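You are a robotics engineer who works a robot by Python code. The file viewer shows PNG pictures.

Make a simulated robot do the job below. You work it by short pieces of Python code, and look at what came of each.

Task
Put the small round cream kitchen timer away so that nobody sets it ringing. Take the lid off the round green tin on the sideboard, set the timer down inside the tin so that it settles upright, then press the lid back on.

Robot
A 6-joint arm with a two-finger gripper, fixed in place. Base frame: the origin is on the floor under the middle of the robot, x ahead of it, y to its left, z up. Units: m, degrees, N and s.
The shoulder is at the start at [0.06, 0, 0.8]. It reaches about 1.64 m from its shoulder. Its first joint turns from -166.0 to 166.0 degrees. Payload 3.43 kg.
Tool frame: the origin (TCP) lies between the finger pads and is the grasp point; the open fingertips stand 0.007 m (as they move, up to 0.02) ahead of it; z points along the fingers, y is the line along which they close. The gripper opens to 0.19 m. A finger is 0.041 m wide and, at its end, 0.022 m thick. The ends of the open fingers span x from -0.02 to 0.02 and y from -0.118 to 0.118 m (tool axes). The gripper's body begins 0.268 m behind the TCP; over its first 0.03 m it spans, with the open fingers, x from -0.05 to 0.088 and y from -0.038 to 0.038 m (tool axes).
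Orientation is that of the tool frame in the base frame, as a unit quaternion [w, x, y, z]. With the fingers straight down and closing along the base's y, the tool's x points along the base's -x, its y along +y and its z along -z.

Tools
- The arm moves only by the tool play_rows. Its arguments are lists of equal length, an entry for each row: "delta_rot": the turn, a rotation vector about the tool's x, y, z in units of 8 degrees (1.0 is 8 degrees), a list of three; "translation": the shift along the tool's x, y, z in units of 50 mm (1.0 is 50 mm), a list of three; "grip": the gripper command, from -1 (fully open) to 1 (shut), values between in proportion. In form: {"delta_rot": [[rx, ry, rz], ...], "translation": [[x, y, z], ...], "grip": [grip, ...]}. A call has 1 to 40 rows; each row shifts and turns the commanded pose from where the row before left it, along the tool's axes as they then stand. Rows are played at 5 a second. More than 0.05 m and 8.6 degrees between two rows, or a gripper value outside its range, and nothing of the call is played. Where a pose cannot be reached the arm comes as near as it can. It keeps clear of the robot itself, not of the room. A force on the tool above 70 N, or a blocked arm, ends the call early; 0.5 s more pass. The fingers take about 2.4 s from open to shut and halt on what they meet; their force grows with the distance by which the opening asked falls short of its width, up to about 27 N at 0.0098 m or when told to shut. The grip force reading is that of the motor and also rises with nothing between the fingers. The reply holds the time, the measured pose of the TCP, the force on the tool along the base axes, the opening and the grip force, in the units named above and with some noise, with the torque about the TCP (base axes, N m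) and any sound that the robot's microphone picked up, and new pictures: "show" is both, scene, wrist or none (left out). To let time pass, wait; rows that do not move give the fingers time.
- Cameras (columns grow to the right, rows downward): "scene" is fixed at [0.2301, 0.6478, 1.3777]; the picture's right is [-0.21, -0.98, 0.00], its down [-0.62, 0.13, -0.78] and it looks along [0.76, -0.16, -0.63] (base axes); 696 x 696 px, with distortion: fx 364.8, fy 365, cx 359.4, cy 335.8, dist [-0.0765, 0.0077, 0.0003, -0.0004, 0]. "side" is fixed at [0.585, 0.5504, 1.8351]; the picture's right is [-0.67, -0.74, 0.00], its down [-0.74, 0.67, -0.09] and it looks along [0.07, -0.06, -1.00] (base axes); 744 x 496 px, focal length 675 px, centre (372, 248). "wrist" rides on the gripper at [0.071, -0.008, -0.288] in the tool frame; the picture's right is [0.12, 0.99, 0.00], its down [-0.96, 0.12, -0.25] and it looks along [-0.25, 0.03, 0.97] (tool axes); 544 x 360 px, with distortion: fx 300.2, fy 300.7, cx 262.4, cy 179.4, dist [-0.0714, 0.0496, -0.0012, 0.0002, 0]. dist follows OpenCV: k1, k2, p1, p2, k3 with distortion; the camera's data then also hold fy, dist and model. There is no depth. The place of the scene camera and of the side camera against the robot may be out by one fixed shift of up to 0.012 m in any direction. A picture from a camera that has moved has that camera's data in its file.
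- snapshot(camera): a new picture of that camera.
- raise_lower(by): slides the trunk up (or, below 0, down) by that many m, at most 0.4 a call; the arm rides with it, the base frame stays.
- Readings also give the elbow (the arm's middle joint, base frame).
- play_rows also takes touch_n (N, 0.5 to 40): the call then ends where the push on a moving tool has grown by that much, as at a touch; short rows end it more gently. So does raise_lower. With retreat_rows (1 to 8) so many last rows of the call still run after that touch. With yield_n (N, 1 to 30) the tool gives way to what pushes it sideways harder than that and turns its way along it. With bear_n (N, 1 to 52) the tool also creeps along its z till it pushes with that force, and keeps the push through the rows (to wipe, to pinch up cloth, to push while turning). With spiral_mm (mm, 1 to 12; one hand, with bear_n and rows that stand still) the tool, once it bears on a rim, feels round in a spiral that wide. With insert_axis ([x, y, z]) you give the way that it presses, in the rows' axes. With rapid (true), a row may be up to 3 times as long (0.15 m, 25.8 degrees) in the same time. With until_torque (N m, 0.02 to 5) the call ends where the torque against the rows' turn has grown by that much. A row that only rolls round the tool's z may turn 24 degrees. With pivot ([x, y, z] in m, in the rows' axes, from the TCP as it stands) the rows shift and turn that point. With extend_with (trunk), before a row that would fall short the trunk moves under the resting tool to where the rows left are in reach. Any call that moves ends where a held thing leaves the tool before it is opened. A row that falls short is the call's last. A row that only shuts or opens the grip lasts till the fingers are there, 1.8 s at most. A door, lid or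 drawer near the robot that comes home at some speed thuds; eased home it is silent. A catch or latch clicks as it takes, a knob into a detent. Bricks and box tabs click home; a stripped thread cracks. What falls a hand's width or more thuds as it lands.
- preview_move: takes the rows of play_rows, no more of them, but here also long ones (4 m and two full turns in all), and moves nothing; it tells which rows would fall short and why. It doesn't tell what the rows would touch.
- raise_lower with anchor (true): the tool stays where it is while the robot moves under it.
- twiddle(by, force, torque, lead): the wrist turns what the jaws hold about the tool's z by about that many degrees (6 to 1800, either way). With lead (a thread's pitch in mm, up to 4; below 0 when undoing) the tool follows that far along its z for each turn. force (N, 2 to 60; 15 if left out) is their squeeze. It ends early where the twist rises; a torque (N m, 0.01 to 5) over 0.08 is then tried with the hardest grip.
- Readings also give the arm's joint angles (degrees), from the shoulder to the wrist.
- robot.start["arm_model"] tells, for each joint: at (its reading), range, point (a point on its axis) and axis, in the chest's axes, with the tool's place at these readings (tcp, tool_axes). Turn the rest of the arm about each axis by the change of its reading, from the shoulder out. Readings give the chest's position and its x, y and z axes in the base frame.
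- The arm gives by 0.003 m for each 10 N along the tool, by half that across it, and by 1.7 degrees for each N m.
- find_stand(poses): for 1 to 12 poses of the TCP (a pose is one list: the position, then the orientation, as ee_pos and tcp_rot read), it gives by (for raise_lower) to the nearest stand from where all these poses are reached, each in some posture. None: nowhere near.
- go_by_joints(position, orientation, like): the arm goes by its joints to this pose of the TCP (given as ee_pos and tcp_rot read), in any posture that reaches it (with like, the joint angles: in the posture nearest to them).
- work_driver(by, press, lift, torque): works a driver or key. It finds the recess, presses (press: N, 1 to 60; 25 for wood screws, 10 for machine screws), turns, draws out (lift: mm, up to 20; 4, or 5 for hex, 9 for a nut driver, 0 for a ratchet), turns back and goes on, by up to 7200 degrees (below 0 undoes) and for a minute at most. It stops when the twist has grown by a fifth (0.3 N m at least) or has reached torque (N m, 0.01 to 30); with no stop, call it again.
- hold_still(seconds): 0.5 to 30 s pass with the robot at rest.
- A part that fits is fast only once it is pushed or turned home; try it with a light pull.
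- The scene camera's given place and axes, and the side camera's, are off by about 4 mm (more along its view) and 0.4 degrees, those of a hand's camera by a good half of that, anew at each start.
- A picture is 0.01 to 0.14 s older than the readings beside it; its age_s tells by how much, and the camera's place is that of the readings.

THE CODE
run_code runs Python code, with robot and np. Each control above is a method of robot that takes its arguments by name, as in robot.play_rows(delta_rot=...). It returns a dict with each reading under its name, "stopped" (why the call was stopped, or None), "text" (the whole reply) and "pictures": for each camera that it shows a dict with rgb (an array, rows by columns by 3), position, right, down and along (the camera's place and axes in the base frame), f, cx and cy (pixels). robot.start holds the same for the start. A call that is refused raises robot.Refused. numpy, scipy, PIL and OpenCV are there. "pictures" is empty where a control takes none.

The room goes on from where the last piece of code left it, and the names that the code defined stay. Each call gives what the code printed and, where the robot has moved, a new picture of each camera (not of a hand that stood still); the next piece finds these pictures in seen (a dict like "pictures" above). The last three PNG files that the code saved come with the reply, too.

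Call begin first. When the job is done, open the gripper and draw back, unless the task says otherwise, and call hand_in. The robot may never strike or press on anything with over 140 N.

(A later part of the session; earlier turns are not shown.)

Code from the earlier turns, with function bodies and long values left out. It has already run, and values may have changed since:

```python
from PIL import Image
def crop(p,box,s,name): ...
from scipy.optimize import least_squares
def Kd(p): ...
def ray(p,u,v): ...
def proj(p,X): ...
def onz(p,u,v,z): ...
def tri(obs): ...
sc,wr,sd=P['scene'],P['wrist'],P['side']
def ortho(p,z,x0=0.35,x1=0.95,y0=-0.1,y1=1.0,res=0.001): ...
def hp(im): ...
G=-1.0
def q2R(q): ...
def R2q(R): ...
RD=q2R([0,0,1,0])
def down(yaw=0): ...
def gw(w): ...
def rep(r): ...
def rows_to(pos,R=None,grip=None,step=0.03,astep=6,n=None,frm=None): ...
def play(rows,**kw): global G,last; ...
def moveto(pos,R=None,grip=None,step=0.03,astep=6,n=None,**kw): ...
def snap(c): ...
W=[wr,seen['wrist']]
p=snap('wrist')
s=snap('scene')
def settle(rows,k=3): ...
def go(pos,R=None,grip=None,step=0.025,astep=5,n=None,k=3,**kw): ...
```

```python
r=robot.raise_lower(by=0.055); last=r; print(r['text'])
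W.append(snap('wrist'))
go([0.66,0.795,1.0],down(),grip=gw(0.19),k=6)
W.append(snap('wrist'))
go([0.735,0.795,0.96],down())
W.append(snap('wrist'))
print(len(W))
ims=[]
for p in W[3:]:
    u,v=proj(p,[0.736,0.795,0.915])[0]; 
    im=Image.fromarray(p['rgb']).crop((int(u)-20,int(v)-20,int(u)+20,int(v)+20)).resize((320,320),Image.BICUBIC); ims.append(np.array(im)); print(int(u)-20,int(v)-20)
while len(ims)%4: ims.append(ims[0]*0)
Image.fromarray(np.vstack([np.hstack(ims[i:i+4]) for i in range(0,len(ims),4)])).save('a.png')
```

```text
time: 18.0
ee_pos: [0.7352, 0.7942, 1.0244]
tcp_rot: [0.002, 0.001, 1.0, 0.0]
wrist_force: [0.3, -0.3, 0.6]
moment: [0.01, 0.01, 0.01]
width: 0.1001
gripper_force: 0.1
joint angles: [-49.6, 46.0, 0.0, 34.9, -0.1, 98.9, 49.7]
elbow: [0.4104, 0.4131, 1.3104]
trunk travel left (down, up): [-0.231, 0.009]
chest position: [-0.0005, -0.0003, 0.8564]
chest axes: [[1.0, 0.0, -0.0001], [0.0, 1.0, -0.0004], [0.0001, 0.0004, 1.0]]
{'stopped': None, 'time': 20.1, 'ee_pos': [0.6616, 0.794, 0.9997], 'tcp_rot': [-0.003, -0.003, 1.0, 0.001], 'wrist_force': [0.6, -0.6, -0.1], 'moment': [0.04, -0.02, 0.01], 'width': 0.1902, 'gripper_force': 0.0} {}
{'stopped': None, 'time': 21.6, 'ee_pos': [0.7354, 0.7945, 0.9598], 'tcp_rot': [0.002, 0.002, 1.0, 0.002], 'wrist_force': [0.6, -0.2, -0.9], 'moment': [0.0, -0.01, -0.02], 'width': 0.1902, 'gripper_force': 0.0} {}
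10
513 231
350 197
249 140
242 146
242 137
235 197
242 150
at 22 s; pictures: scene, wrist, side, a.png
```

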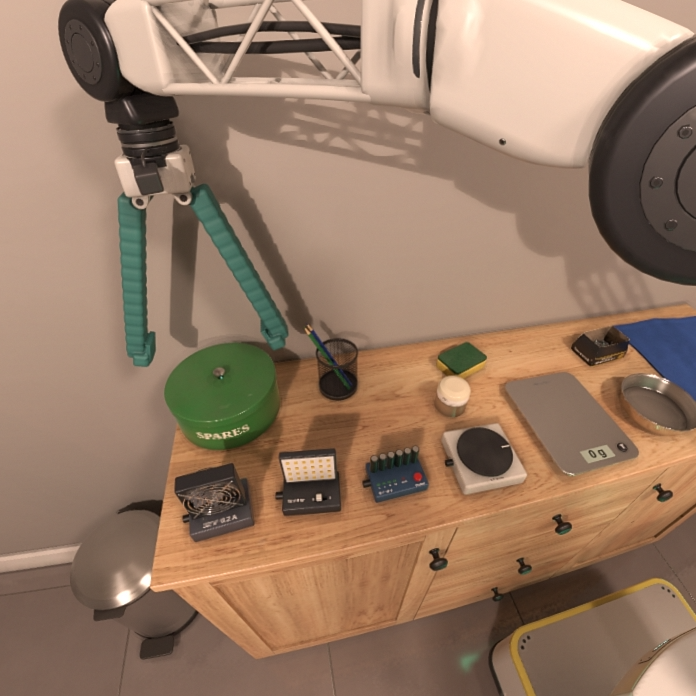

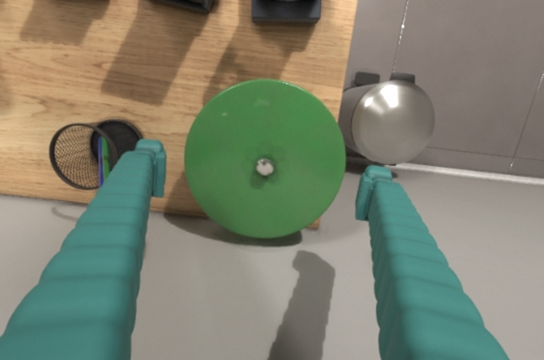

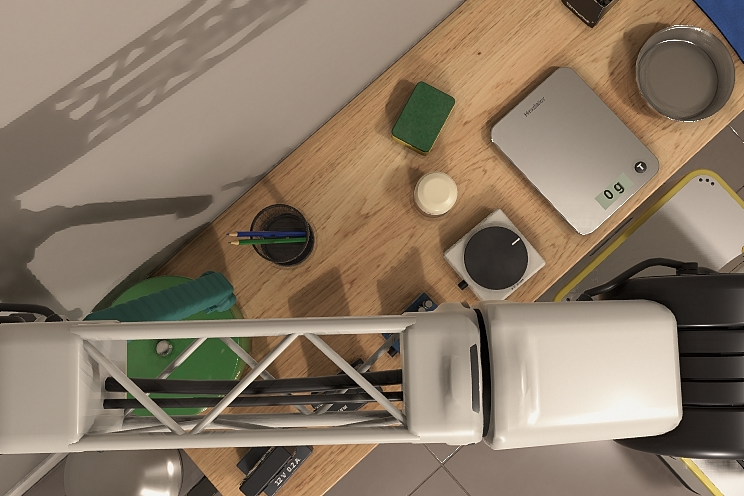

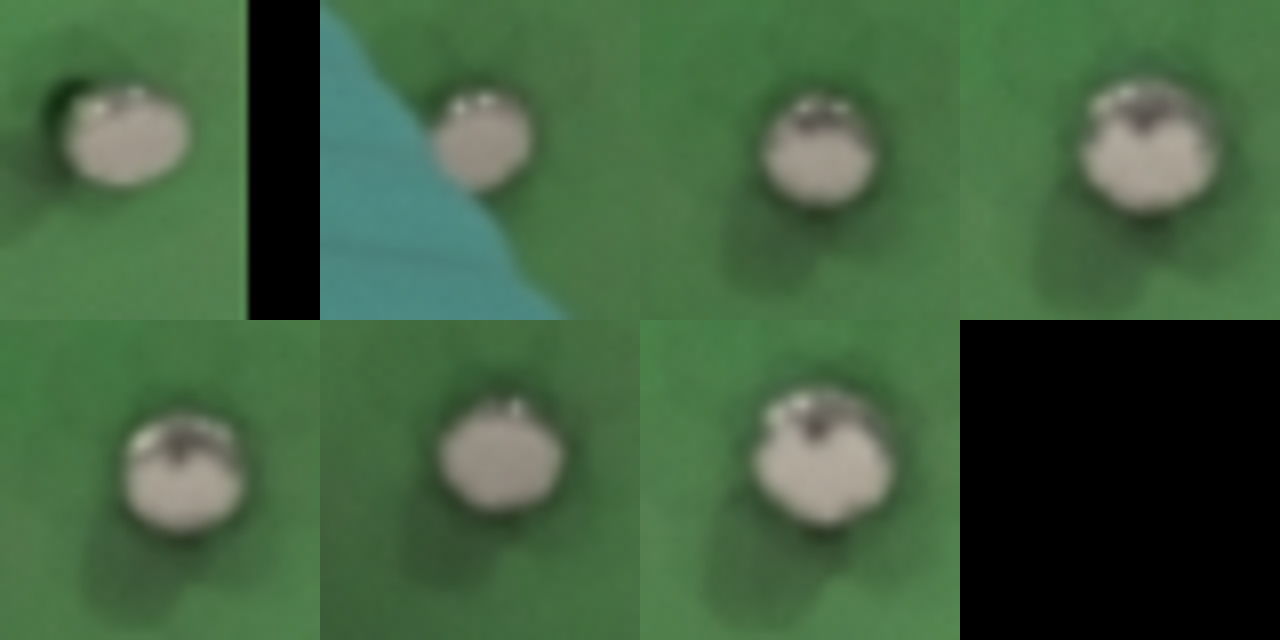

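```python
kp=[(513+128/8,231+137/8),None,(249+180/8,140+153/8),(242+190/8,146+146/8),(242+185/8,137+153/8),(235+181/8,197+140/8),(242+183/8,150+136/8)]
obs=[(p,k[0]-.5,k[1]-.5) for p,k in zip(W[3:],kp) if k]+[(W[0],507,153),(W[1],475,202)]
print(tri(obs))
from scipy.ndimage import map_coordinates
def greenness(rgb):
    f=rgb.astype('f4'); return (f[...,1]-f[...,0])/(f.sum(2)+20)
def edge_pts(p,c,R,angs,span=5,feat=greenness,minj=0.05):
    g=feat(p['rgb']); out=[]
    for a in angs:
        d=np.array([np.cos(a),np.sin(a),0]); q=proj(p,[np.array(c)+R*d,np.array(c)+(R+.001)*d]); n=q[1]-q[0]; n/=np.linalg.norm(n)
        t=np.arange(-span,span+.01,.25); pts=q[0]+t[:,None]*n
        if pts.min()<1 or pts[:,0].max()>g.shape[1]-2 or pts[:,1].max()>g.shape[0]-2: continue
        v=map_coordinates(g,[pts[:,1],pts[:,0]],order=1)
        hi=v[:4].mean(); lo=v[-4:].mean()
        if hi-lo<minj: continue
        m=(hi+lo)/2; i=np.where((v[:-1]>=m)&(v[1:]<m))[0]
        if len(i)!=1: continue
        i=i[0]; tt=t[i]+.25*(v[i]-m)/(v[i]-v[i+1]); out.append(q[0]+tt*n)
    return np.array(out)
for p in (W[9],W[7],W[6],W[5]):
    e=edge_pts(p,[0.735,0.797,0.90],0.098,np.radians(np.arange(0,360,4)),span=7,minj=0.15)
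    for z in (0.89,0.90):
        X=np.array([onz(p,u,v,z) for u,v in e])[:,:2]
        s=least_squares(lambda c:np.linalg.norm(X-c[:2],axis=1)-c[2],[.735,.797,.098],loss='soft_l1',f_scale=0.0005)
        print(len(e),z,s.x.round(4),np.std(s.fun).round(4))
e=edge_pts(sd,[0.735,0.797,0.90],0.098,np.radians(np.arange(-30,170,4)),span=7,minj=0.08)
for z in (0.89,0.90):
    X=np.array([onz(sd,u,v,z) for u,v in e])[:,:2]
    s=least_squares(lambda c:np.linalg.norm(X-c[:2],axis=1)-c[2],[.735,.797,.098],loss='soft_l1',f_scale=0.0005)
    print('side',len(e),z,s.x.round(4),np.std(s.fun).round(4))
```

```text
(array([0.7347, 0.7975, 0.9023]), [array([-0.8, -0.4]), array([-0.3, -0.3]), array([-0.1, -0.7]), array([-0.4, -0. ]), array([ 0.1, -0.6]), array([0.6, 0.7]), array([-0.1,  0.4]), array([0.9, 0.8])])
66 0.89 [0.7327 0.7968 0.0976] 0.0005
66 0.9 [0.7307 0.7965 0.0949] 0.0005
65 0.89 [0.7343 0.7984 0.0987] 0.0013
65 0.9 [0.7327 0.7981 0.0963] 0.0013
58 0.89 [0.7347 0.798  0.0984] 0.0007
58 0.9 [0.7328 0.7976 0.0958] 0.0007
59 0.89 [0.7343 0.7982 0.0985] 0.0008
59 0.9 [0.7326 0.7977 0.0962] 0.0008
side 50 0.89 [0.7351 0.7971 0.1   ] 0.0006
side 50 0.9 [0.7335 0.7945 0.0989] 0.0006
at 22 s; pictures: none, as the robot has not moved
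```

```python
go([0.7347,0.7975,0.96],down(),grip=gw(0.05),n=1,k=8)
go([0.7347,0.7975,0.925],down())
pa=snap('wrist')
r=moveto([0.7347,0.7975,0.895],down(),step=0.0015,touch_n=2.5); print(r['text'])
rep(robot.hold_still(seconds=1))
pb=snap('wrist'); s=snap('scene')
crop(pb,(200,120,330,240),7,'a.png'); crop(s,(170,320,280,430),8,'b.png')
```

```text
{'stopped': None, 'time': 23.9, 'ee_pos': [0.7346, 0.7982, 0.9604], 'tcp_rot': [0.0, -0.001, 1.0, -0.003], 'wrist_force': [-0.6, -0.1, -0.4], 'moment': [0.0, 0.0, -0.01], 'width': 0.0664, 'gripper_force': 0.0} {}
{'stopped': None, 'time': 25.1, 'ee_pos': [0.734, 0.7979, 0.927], 'tcp_rot': [0.001, -0.001, 1.0, -0.001], 'wrist_force': [-0.7, 0.8, -0.2], 'moment': [-0.04, 0.0, 0.01], 'width': 0.0496, 'gripper_force': 0.2} {}
{'stopped': "stopped in row 13: the force on the tool changed by as much as was asked; the commanded pose now lies on the row's line, as far along as the tool got", 'time': 28.3, 'ee_pos': [0.7332, 0.7976, 0.9086], 'tcp_rot': [-0.003, -0.001, 1.0, 0.0], 'wrist_force': [-0.6, -0.9, 2.0], 'moment': [-0.03, -0.03, -0.02], 'width': 0.0496, 'gripper_force': 0.8} {}
time: 28.3
ee_pos: [0.7332, 0.7976, 0.9086]
tcp_rot: [-0.003, -0.001, 1.0, 0.0]
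wrist_force: [-0.6, -0.9, 2.0]
moment: [-0.03, -0.03, -0.02]
width: 0.0496
gripper_force: 0.8
joint angles: [-49.7, 44.5, 0.0, 51.1, 0.3, 84.6, 49.6]
elbow: [0.407, 0.4055, 1.3279]
joints allow a turn about the tool's z of: [120.0, -220.0]
trunk travel left (down, up): [-0.231, 0.009]
chest position: [-0.0006, -0.0004, 0.8564]
chest axes: [[1.0, -0.0001, 0.0], [0.0001, 1.0, -0.0004], [0.0, 0.0004, 1.0]]
stopped in row 13: the force on the tool changed by as much as was asked; the commanded pose now lies on the row's line, as far along as the tool got
{'stopped': None, 'time': 29.3, 'ee_pos': [0.7332, 0.7976, 0.9086], 'tcp_rot': [-0.003, -0.001, 1.0, 0.0], 'wrist_force': [0.2, -1.7, 1.5], 'moment': [-0.03, -0.06, -0.01], 'width': 0.0496, 'gripper_force': 0.1} {}
at 29 s; pictures: scene, wrist, side, a.png, b.png
```

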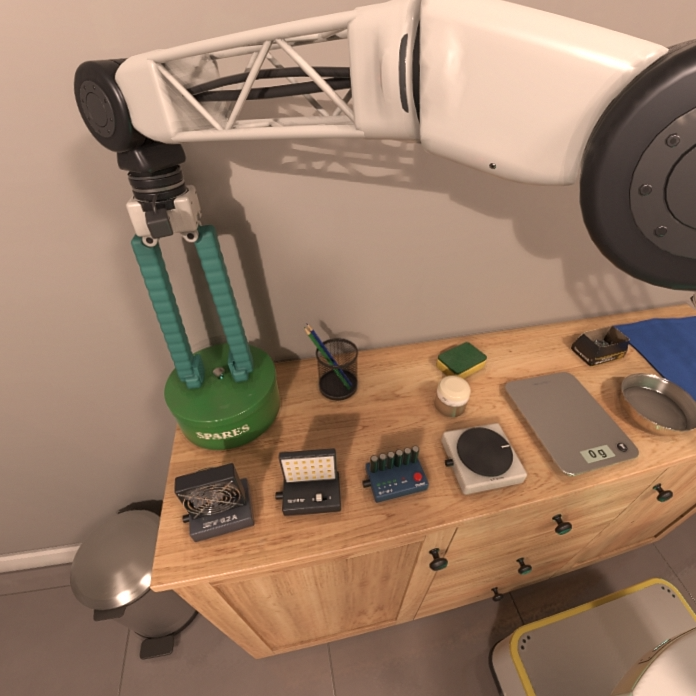

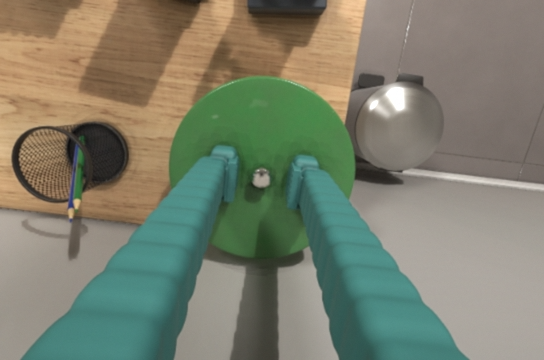

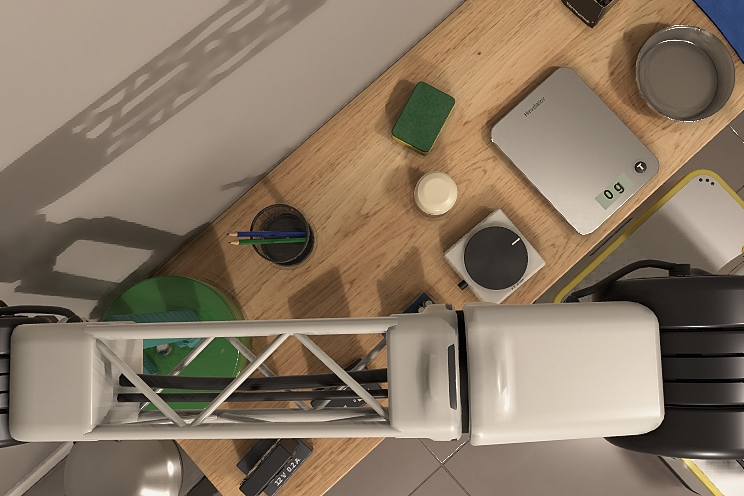

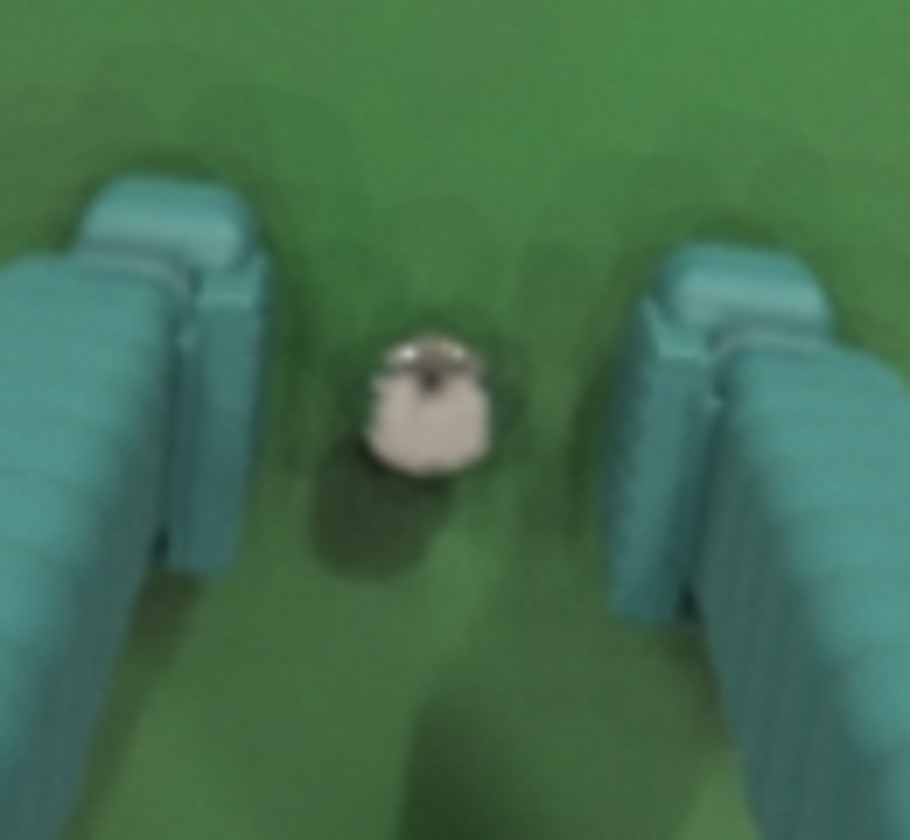

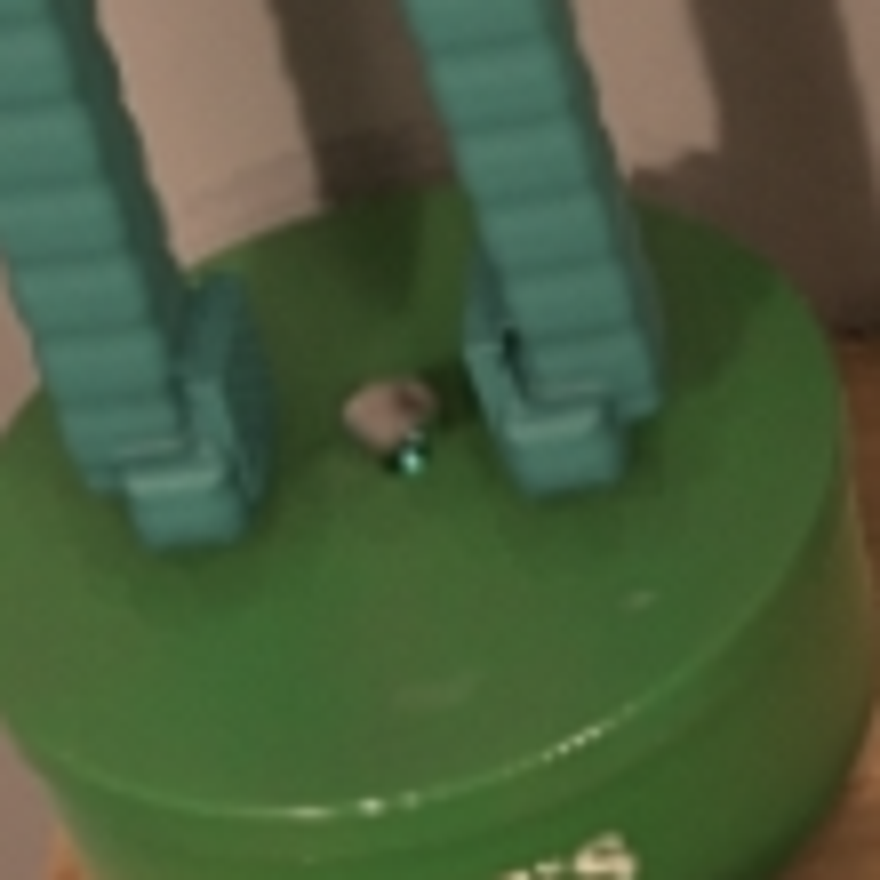

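```python
def rel(d,grip=None,n=1,k=0,**kw):
    R=q2R(last['tcp_rot']); t=(RD.inv().apply(np.array(d,float))/n/0.05) if kw.pop('nominal',False) else (R.inv().apply(np.array(d,float))/n/0.05)
    g=G if grip is None else grip
    return play(dict(delta_rot=[[0,0,0]]*(n+k),translation=[t.tolist()]*n+[[0,0,0]]*k,grip=[g]*(n+k)),**kw)
def gripto(w,rows=6,**kw):
    g0=G; g1=gw(w); gs=list(np.linspace(g0,g1,rows+1)[1:])+[g1]*3
    return play(dict(delta_rot=[[0,0,0]]*len(gs),translation=[[0,0,0]]*len(gs),grip=[float(g) for g in gs]),**kw)
rel([0.001,0,0.002],k=3)
gripto(0.028,3)
gripto(0.0,6)
r=robot.hold_still(seconds=1); rep(r); last=r
pb=snap('wrist'); s=snap('scene')
crop(pb,(200,120,330,240),7,'a.png'); crop(s,(170,320,280,430),8,'b.png')
```

```text
{'stopped': None, 'time': 30.1, 'ee_pos': [0.733, 0.798, 0.9112], 'tcp_rot': [-0.003, -0.001, 1.0, 0.001], 'wrist_force': [0.1, 0.3, -0.7], 'moment': [0.03, -0.01, 0.0], 'width': 0.0496, 'gripper_force': 0.0} {}
{'stopped': None, 'time': 32.1, 'ee_pos': [0.7336, 0.7983, 0.9112], 'tcp_rot': [-0.003, -0.001, 1.0, 0.004], 'wrist_force': [-0.3, -0.3, -0.4], 'moment': [0.02, 0.05, -0.01], 'width': 0.0276, 'gripper_force': 0.0} {}
{'stopped': None, 'time': 35.5, 'ee_pos': [0.7347, 0.7979, 0.9121], 'tcp_rot': [-0.003, -0.001, 1.0, 0.003], 'wrist_force': [-0.3, -0.3, -0.3], 'moment': [0.02, 0.02, 0.02], 'width': 0.0204, 'gripper_force': 26.8} {'heard': 'pop'}
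{'stopped': None, 'time': 36.5, 'ee_pos': [0.7348, 0.798, 0.912], 'tcp_rot': [-0.003, -0.001, 1.0, 0.003], 'wrist_force': [-0.3, 0.1, -0.6], 'moment': [0.02, -0.01, -0.02], 'width': 0.0204, 'gripper_force': 26.9} {}
at 37 s; pictures: scene, wrist, side, a.png, b.png
```

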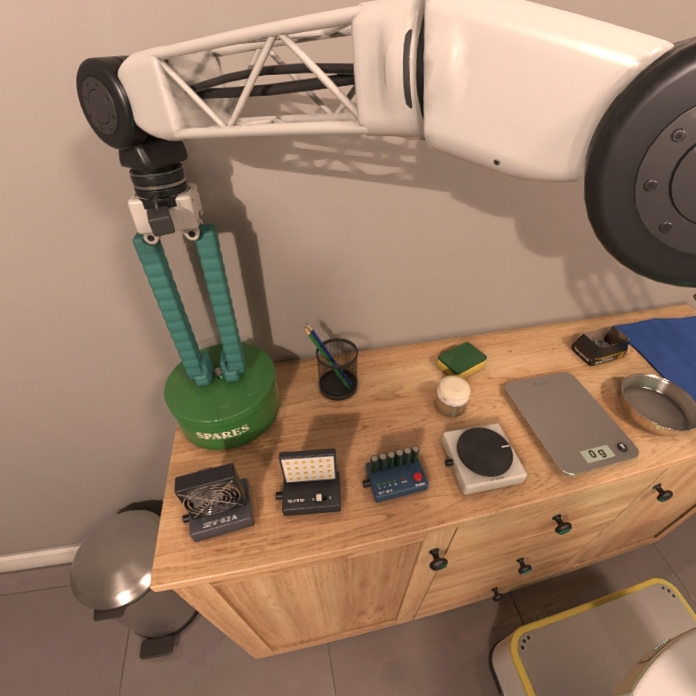

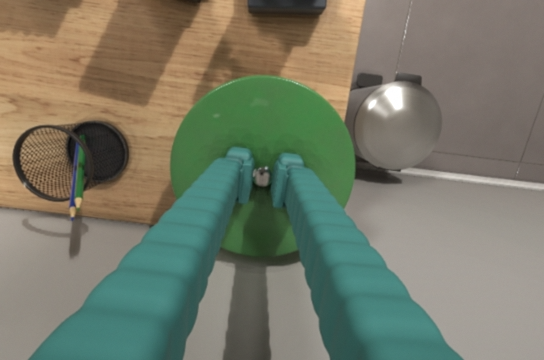

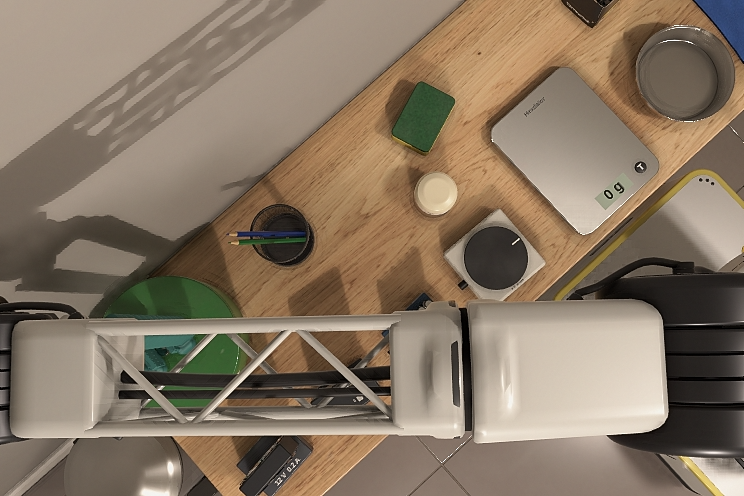

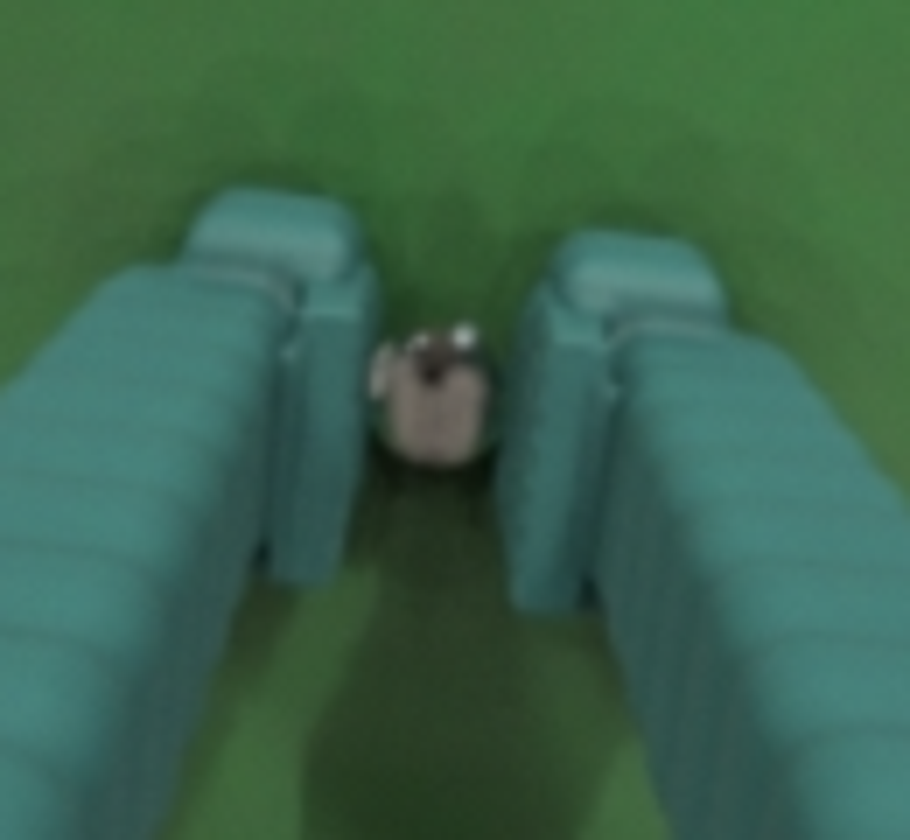

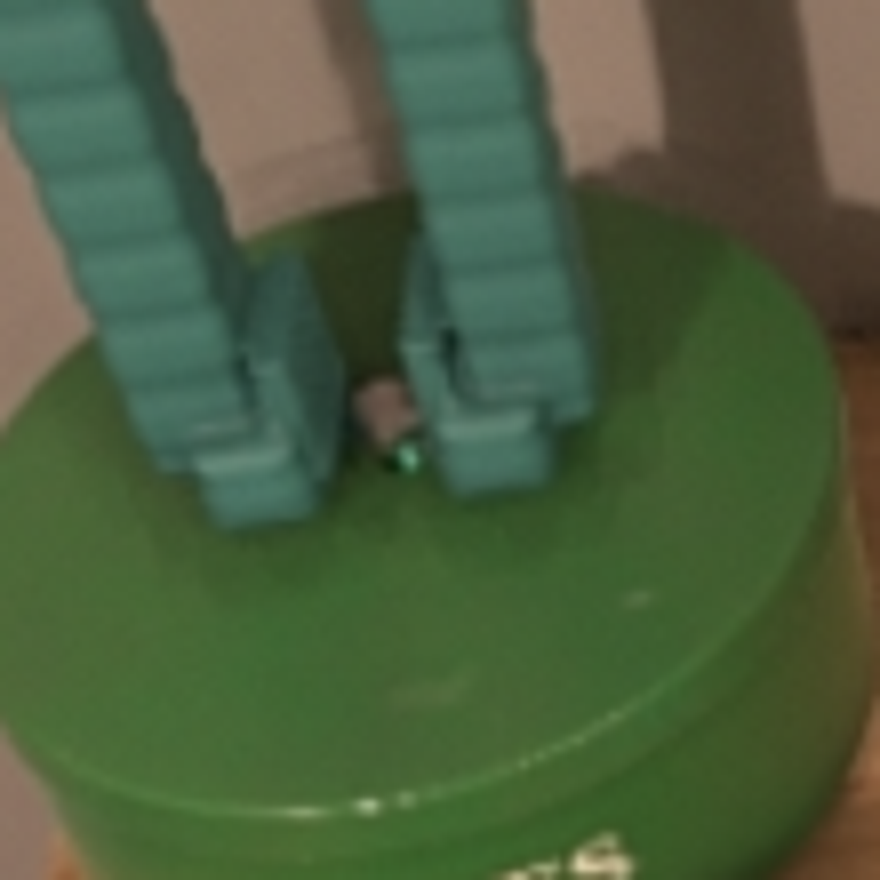

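```python
GRASP=np.array(last['ee_pos']); GRASP_R=q2R(last['tcp_rot']); Wg=pb; Sg=s
rel([0,0,0.006],n=6,k=4,nominal=True)
rel([0,0,0.009],n=6,k=4,nominal=True)
s=snap('scene');crop(s,(150,310,310,470),6,'a.png')
```

```text
{'stopped': None, 'time': 38.6, 'ee_pos': [0.7351, 0.7971, 0.9183], 'tcp_rot': [-0.003, -0.001, 1.0, 0.003], 'wrist_force': [0.7, 0.1, -1.3], 'moment': [0.0, 0.02, -0.01], 'width': 0.0204, 'gripper_force': 26.8} {}
{'stopped': None, 'time': 40.7, 'ee_pos': [0.7338, 0.7978, 0.9272], 'tcp_rot': [-0.003, -0.001, 1.0, 0.003], 'wrist_force': [-0.2, 0.7, -0.9], 'moment': [0.01, -0.01, -0.02], 'width': 0.0204, 'gripper_force': 26.4} {}
at 41 s; pictures: scene, wrist, side, a.png
```

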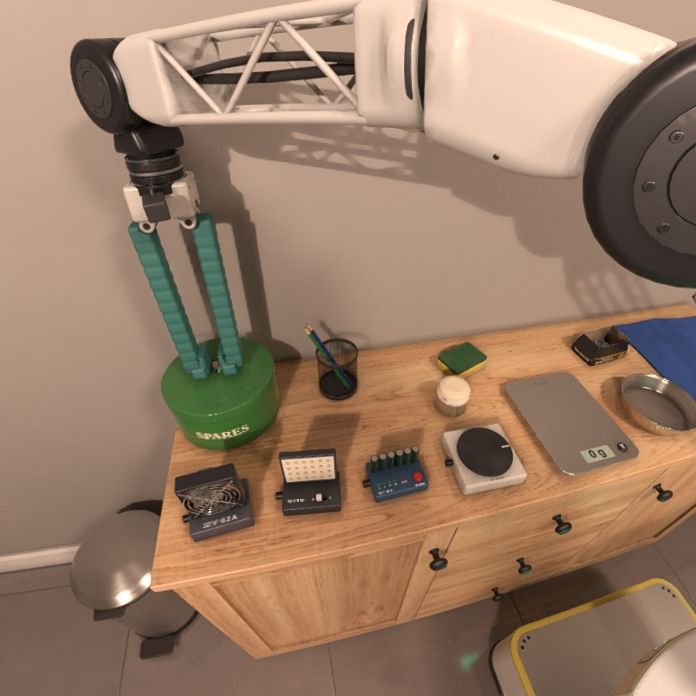

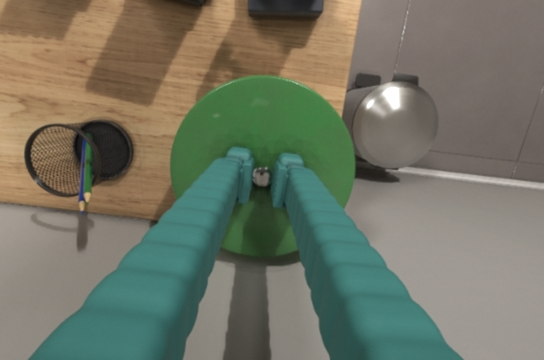

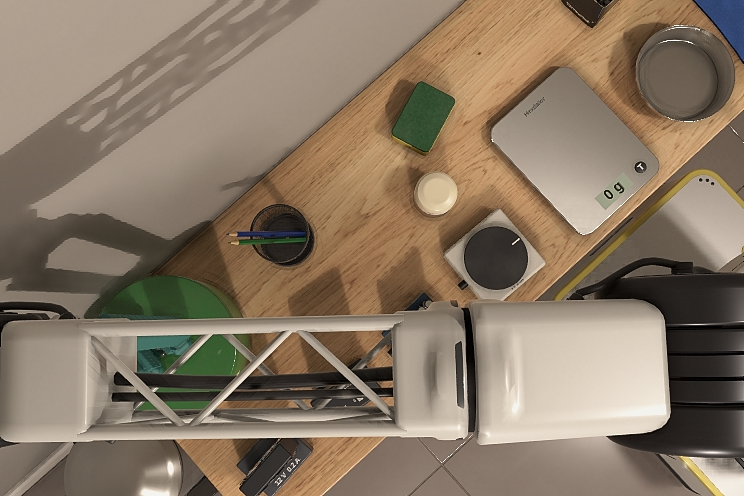

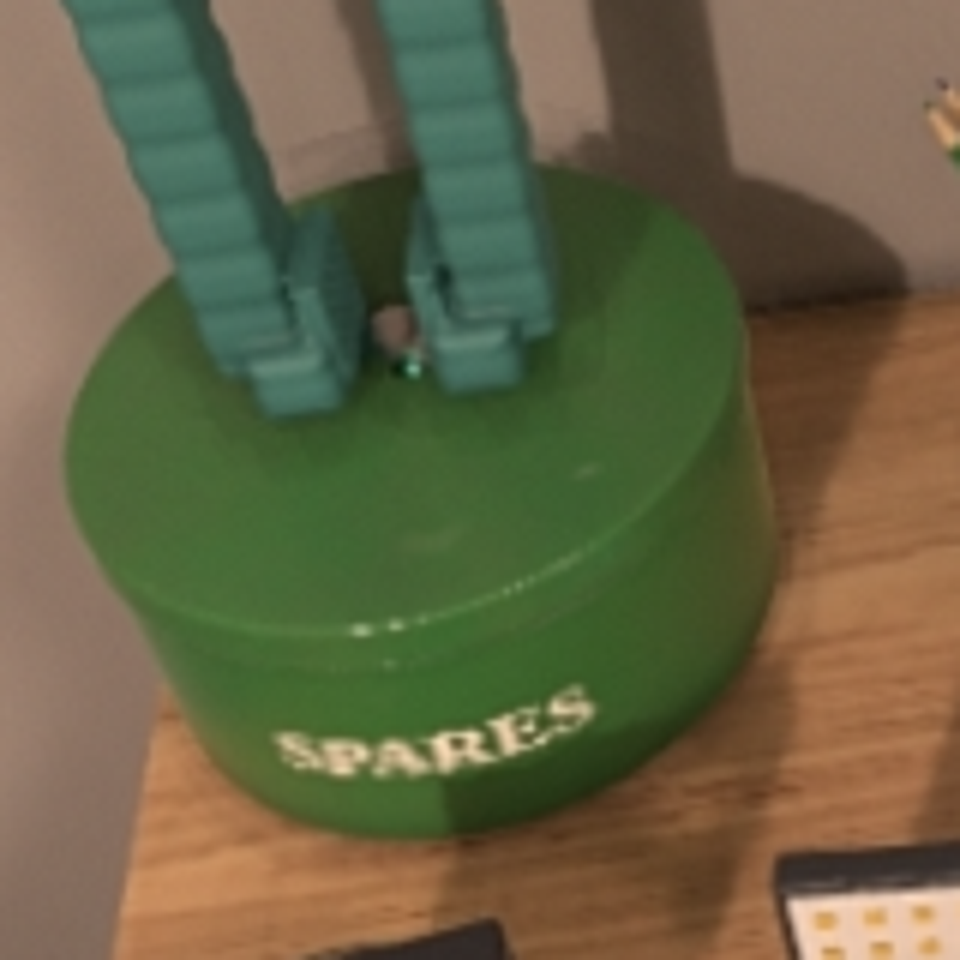

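```python
rel([0,0,0.02],n=5,k=2,nominal=True)
s1=snap('scene')
go([0.72,0.785,1.04],down(),step=0.012)
s=snap('scene');crop(s,(110,230,350,470),4,'a.png');crop(s1,(150,310,310,470),6,'b.png')
print('pencil tips',tri([(sd,228,235),(sc,307,324),(wr,407,177)]),tri([(sd,229,243),(sc,304,327),(wr,411,171)]))
```

```text
{'stopped': None, 'time': 42.2, 'ee_pos': [0.7346, 0.7968, 0.9471], 'tcp_rot': [-0.003, -0.001, 1.0, 0.003], 'wrist_force': [0.2, 0.0, -1.0], 'moment': [-0.02, 0.0, 0.01], 'width': 0.0204, 'gripper_force': 27.0} {}
{'stopped': None, 'time': 44.7, 'ee_pos': [0.7173, 0.7846, 1.0387], 'tcp_rot': [0.002, 0.003, 1.0, 0.0], 'wrist_force': [0.1, 0.1, -0.7], 'moment': [0.02, -0.01, 0.02], 'width': 0.0204, 'gripper_force': 26.7} {}
pencil tips (array([0.7814, 0.6251, 0.9612]), [array([ 0.5, -0.5]), array([1.9, 1.4]), array([3.4, 2.1])]) (array([0.7731, 0.6307, 0.9602]), [array([ 0.6, -0.8]), array([2.5, 1.9]), array([4.5, 2.5])])
at 45 s; pictures: scene, wrist, side, a.png, b.png
```

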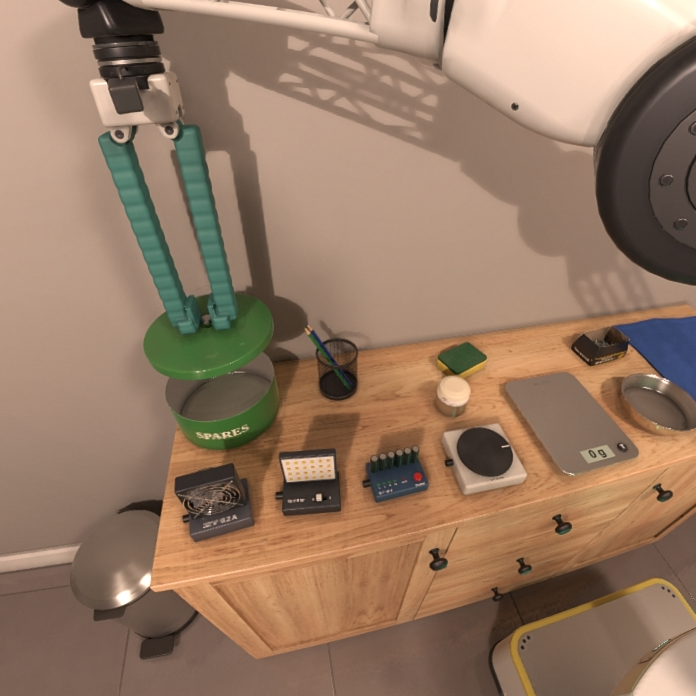

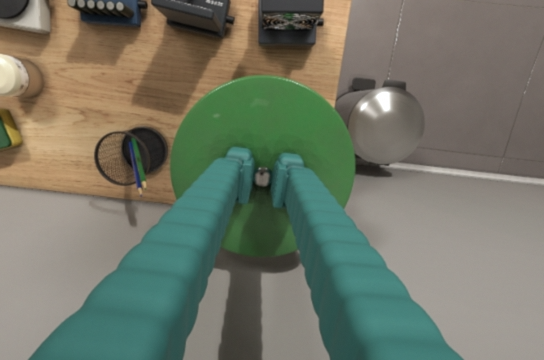

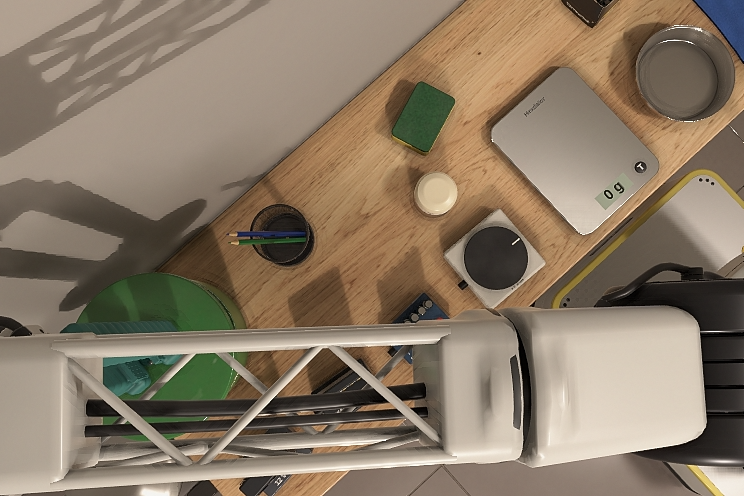

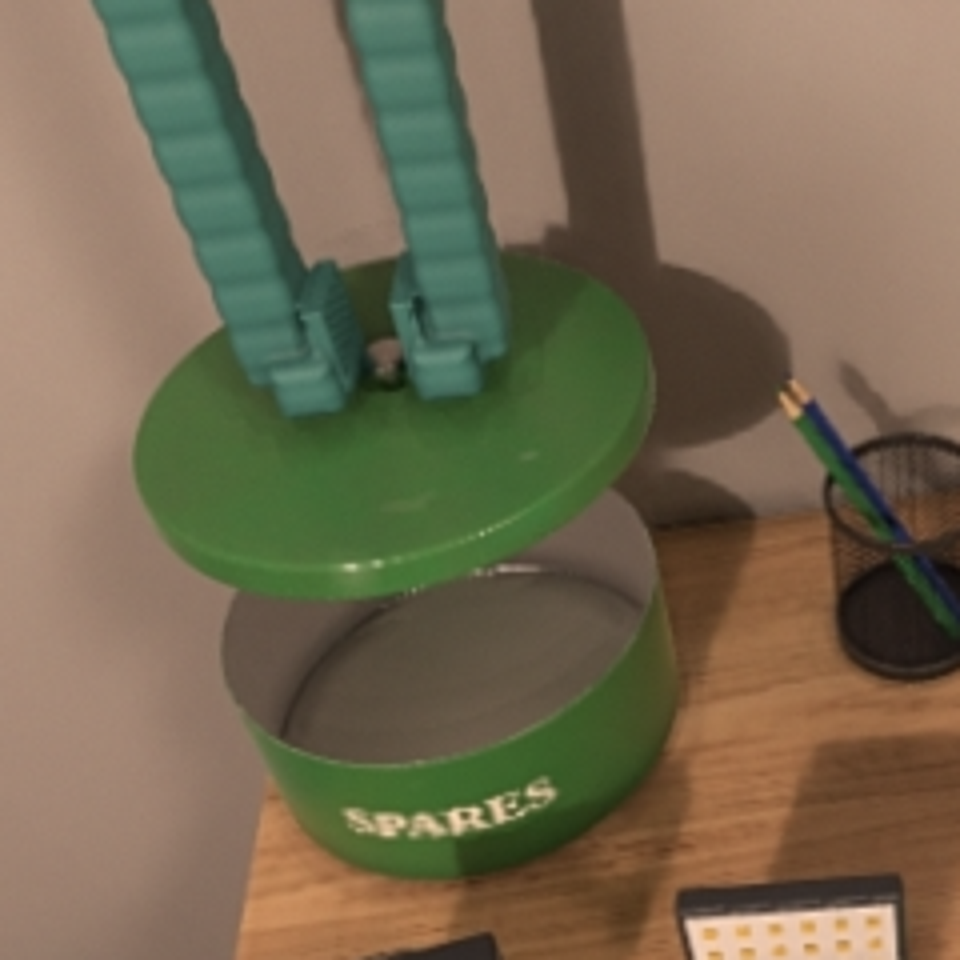

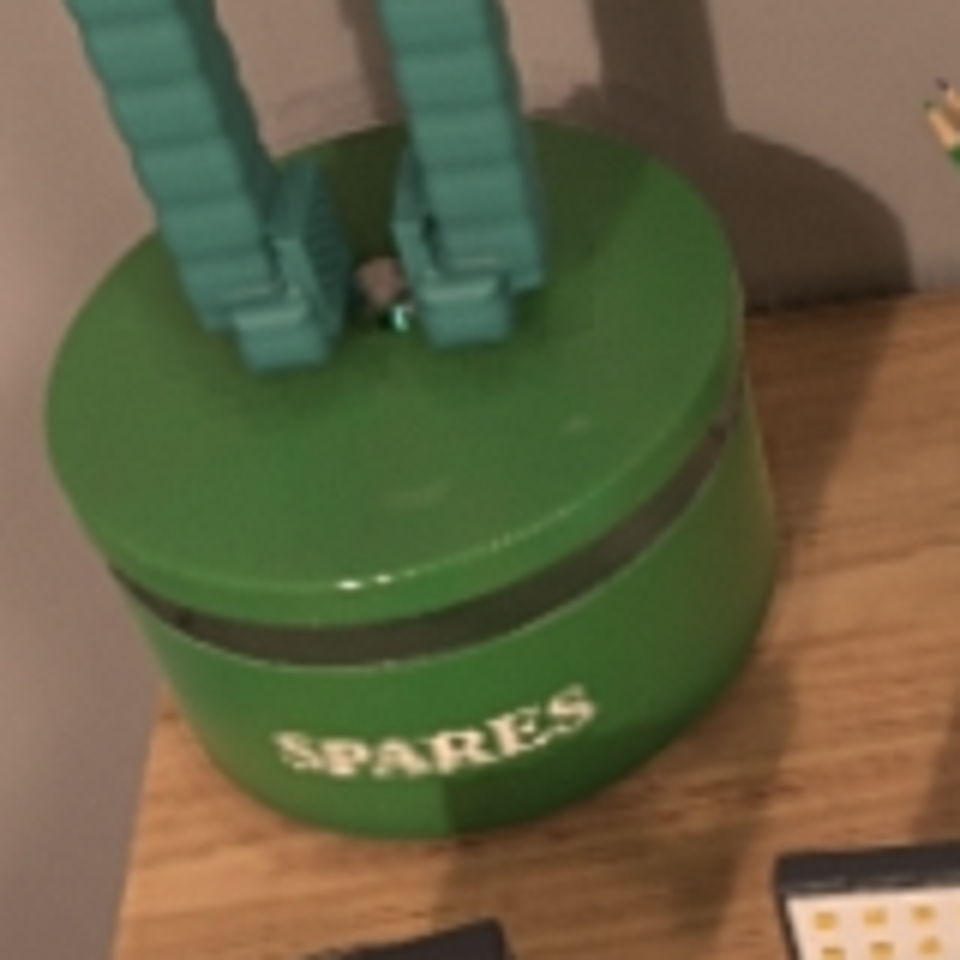

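```python
go([0.68,0.72,1.06],down(),step=0.015,k=0)
go([0.65,0.2,1.06],down(),step=0.025,k=0)
rw=settle(rows_to([0.635,-0.31,1.06],down(),step=0.025)); print(robot.preview_move(**rw)['text'])
play(rw)
S_open=snap('side'); C_open=snap('scene')
crop(S_open,(80,260,280,440),5,'a.png')
print(robot.preview_move(**rows_to([0.635,-0.31,0.85],down()))['text']); print(last['text'])
```

```text
{'stopped': None, 'time': 46.3, 'ee_pos': [0.6815, 0.7204, 1.0627], 'tcp_rot': [-0.002, -0.001, 1.0, 0.0], 'wrist_force': [0.9, 0.5, -0.5], 'moment': [0.02, -0.01, 0.01], 'width': 0.0204, 'gripper_force': 26.9} {}
{'stopped': None, 'time': 51.0, 'ee_pos': [0.6523, 0.2003, 1.0615], 'tcp_rot': [-0.002, -0.001, 1.0, -0.002], 'wrist_force': [-0.6, -0.5, -1.2], 'moment': [-0.04, 0.03, -0.01], 'width': 0.0204, 'gripper_force': 27.0} {}
every row is in reach
{'stopped': None, 'time': 56.7, 'ee_pos': [0.6332, -0.3105, 1.0586], 'tcp_rot': [0.0, 0.003, 1.0, 0.003], 'wrist_force': [0.6, 1.1, -1.0], 'moment': [0.01, 0.01, 0.0], 'width': 0.0204, 'gripper_force': 26.7} {}
every row is in reach
time: 56.7
ee_pos: [0.6332, -0.3105, 1.0586]
tcp_rot: [0.0, 0.003, 1.0, 0.003]
wrist_force: [0.6, 1.1, -1.0]
mean force: [0.06, -0.28, -1.19]
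moment: [0.01, 0.01, 0.0]
width: 0.0204
gripper_force: 26.7
joint angles: [28.6, 7.8, 0.0, 96.2, 0.4, 76.1, -28.4]
elbow: [0.1845, -0.0707, 1.5497]
joints allow a turn about the tool's z of: [200.0, -140.0]
trunk travel left (down, up): [-0.231, 0.009]
chest position: [-0.0005, -0.0007, 0.8564]
chest axes: [[1.0, 0.0, -0.0001], [0.0, 1.0, 0.0001], [0.0001, -0.0001, 1.0]]
at 57 s; pictures: scene, wrist, side, a.png
```

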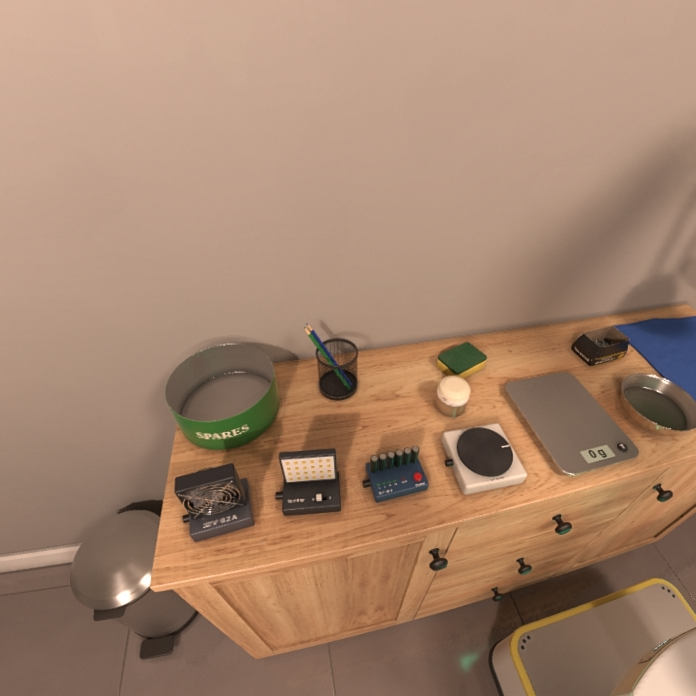

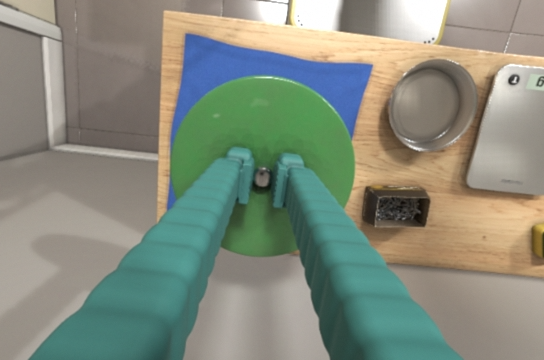

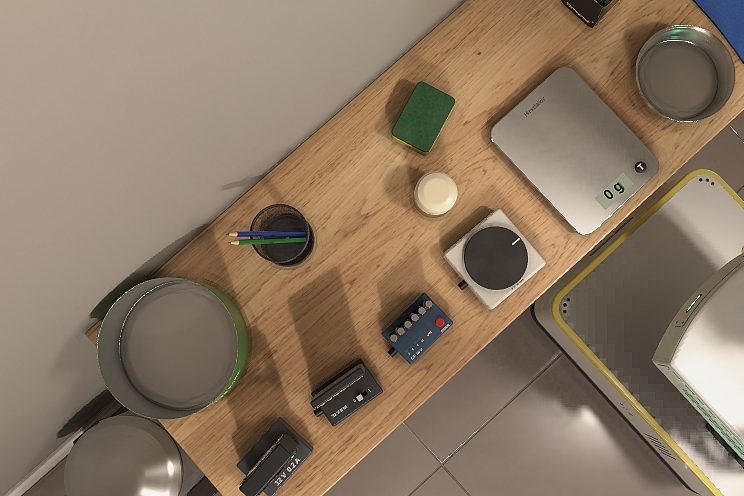

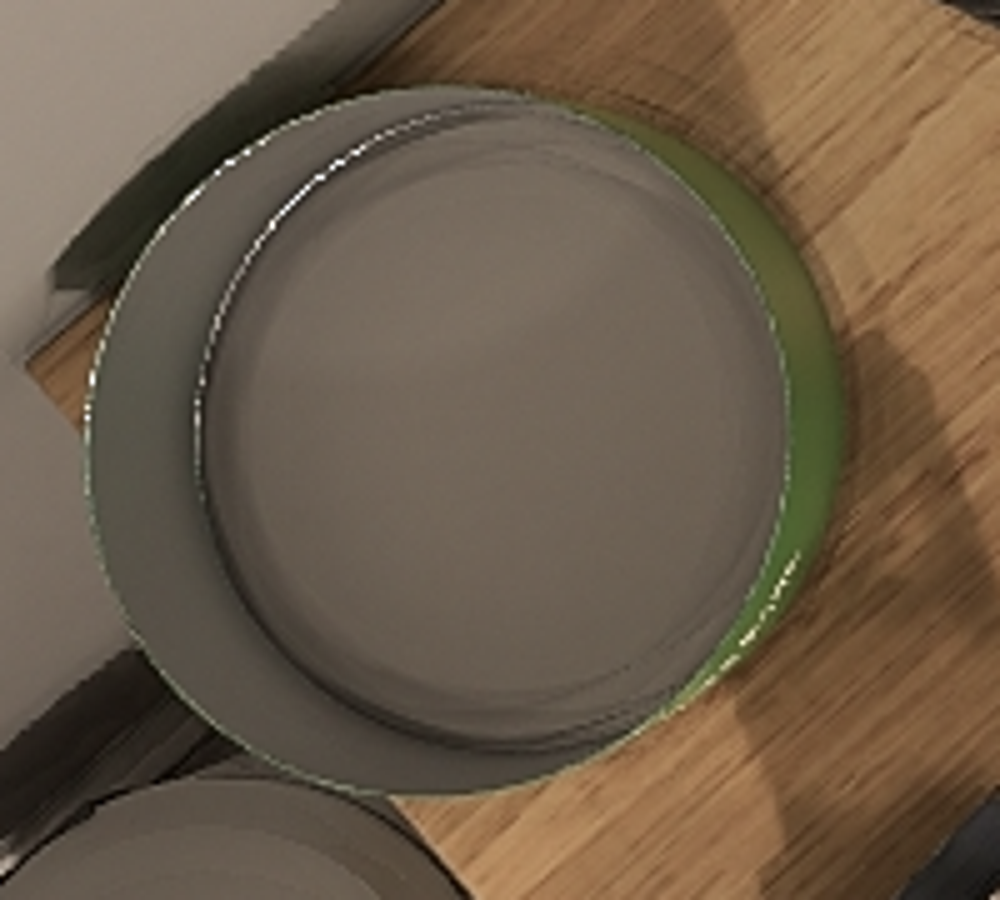

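```python
go([0.635,-0.31,0.88],down(),step=0.015,k=4)
r=rel([0,0,-0.045],n=30,touch_n=2.5,nominal=True)
r=robot.hold_still(seconds=1); print(r['text']); last=r
```

```text
{'stopped': None, 'time': 59.9, 'ee_pos': [0.6356, -0.3106, 0.8757], 'tcp_rot': [0.004, -0.002, 1.0, -0.001], 'wrist_force': [0.5, -0.2, -1.0], 'moment': [0.03, 0.0, 0.02], 'width': 0.0204, 'gripper_force': 26.8} {}
{'stopped': "stopped in row 24: the force on the tool changed by as much as was asked; the commanded pose now lies on the row's line, as far along as the tool got", 'time': 65.2, 'ee_pos': [0.6364, -0.3103, 0.8452], 'tcp_rot': [0.004, -0.002, 1.0, -0.001], 'wrist_force': [0.3, -0.2, 0.6], 'moment': [0.09, 0.03, -0.04], 'width': 0.0204, 'gripper_force': 26.7} {}
time: 66.2
ee_pos: [0.6343, -0.3108, 0.8457]
tcp_rot: [0.004, -0.002, 1.0, -0.001]
wrist_force: [0.6, -0.1, -0.7]
mean force: [0.45, -0.57, 0.01]
moment: [0.09, 0.03, -0.03]
width: 0.0204
gripper_force: 27.0
joint angles: [28.5, 13.6, 0.0, 113.5, 0.1, 52.5, -28.7]
elbow: [0.245, -0.102, 1.5315]
trunk travel left (down, up): [-0.231, 0.009]
chest position: [-0.0005, -0.0007, 0.8564]
chest axes: [[1.0, 0.0, -0.0001], [0.0, 1.0, 0.0001], [0.0001, -0.0001, 1.0]]
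at 66 s; pictures: scene, wrist, side
```

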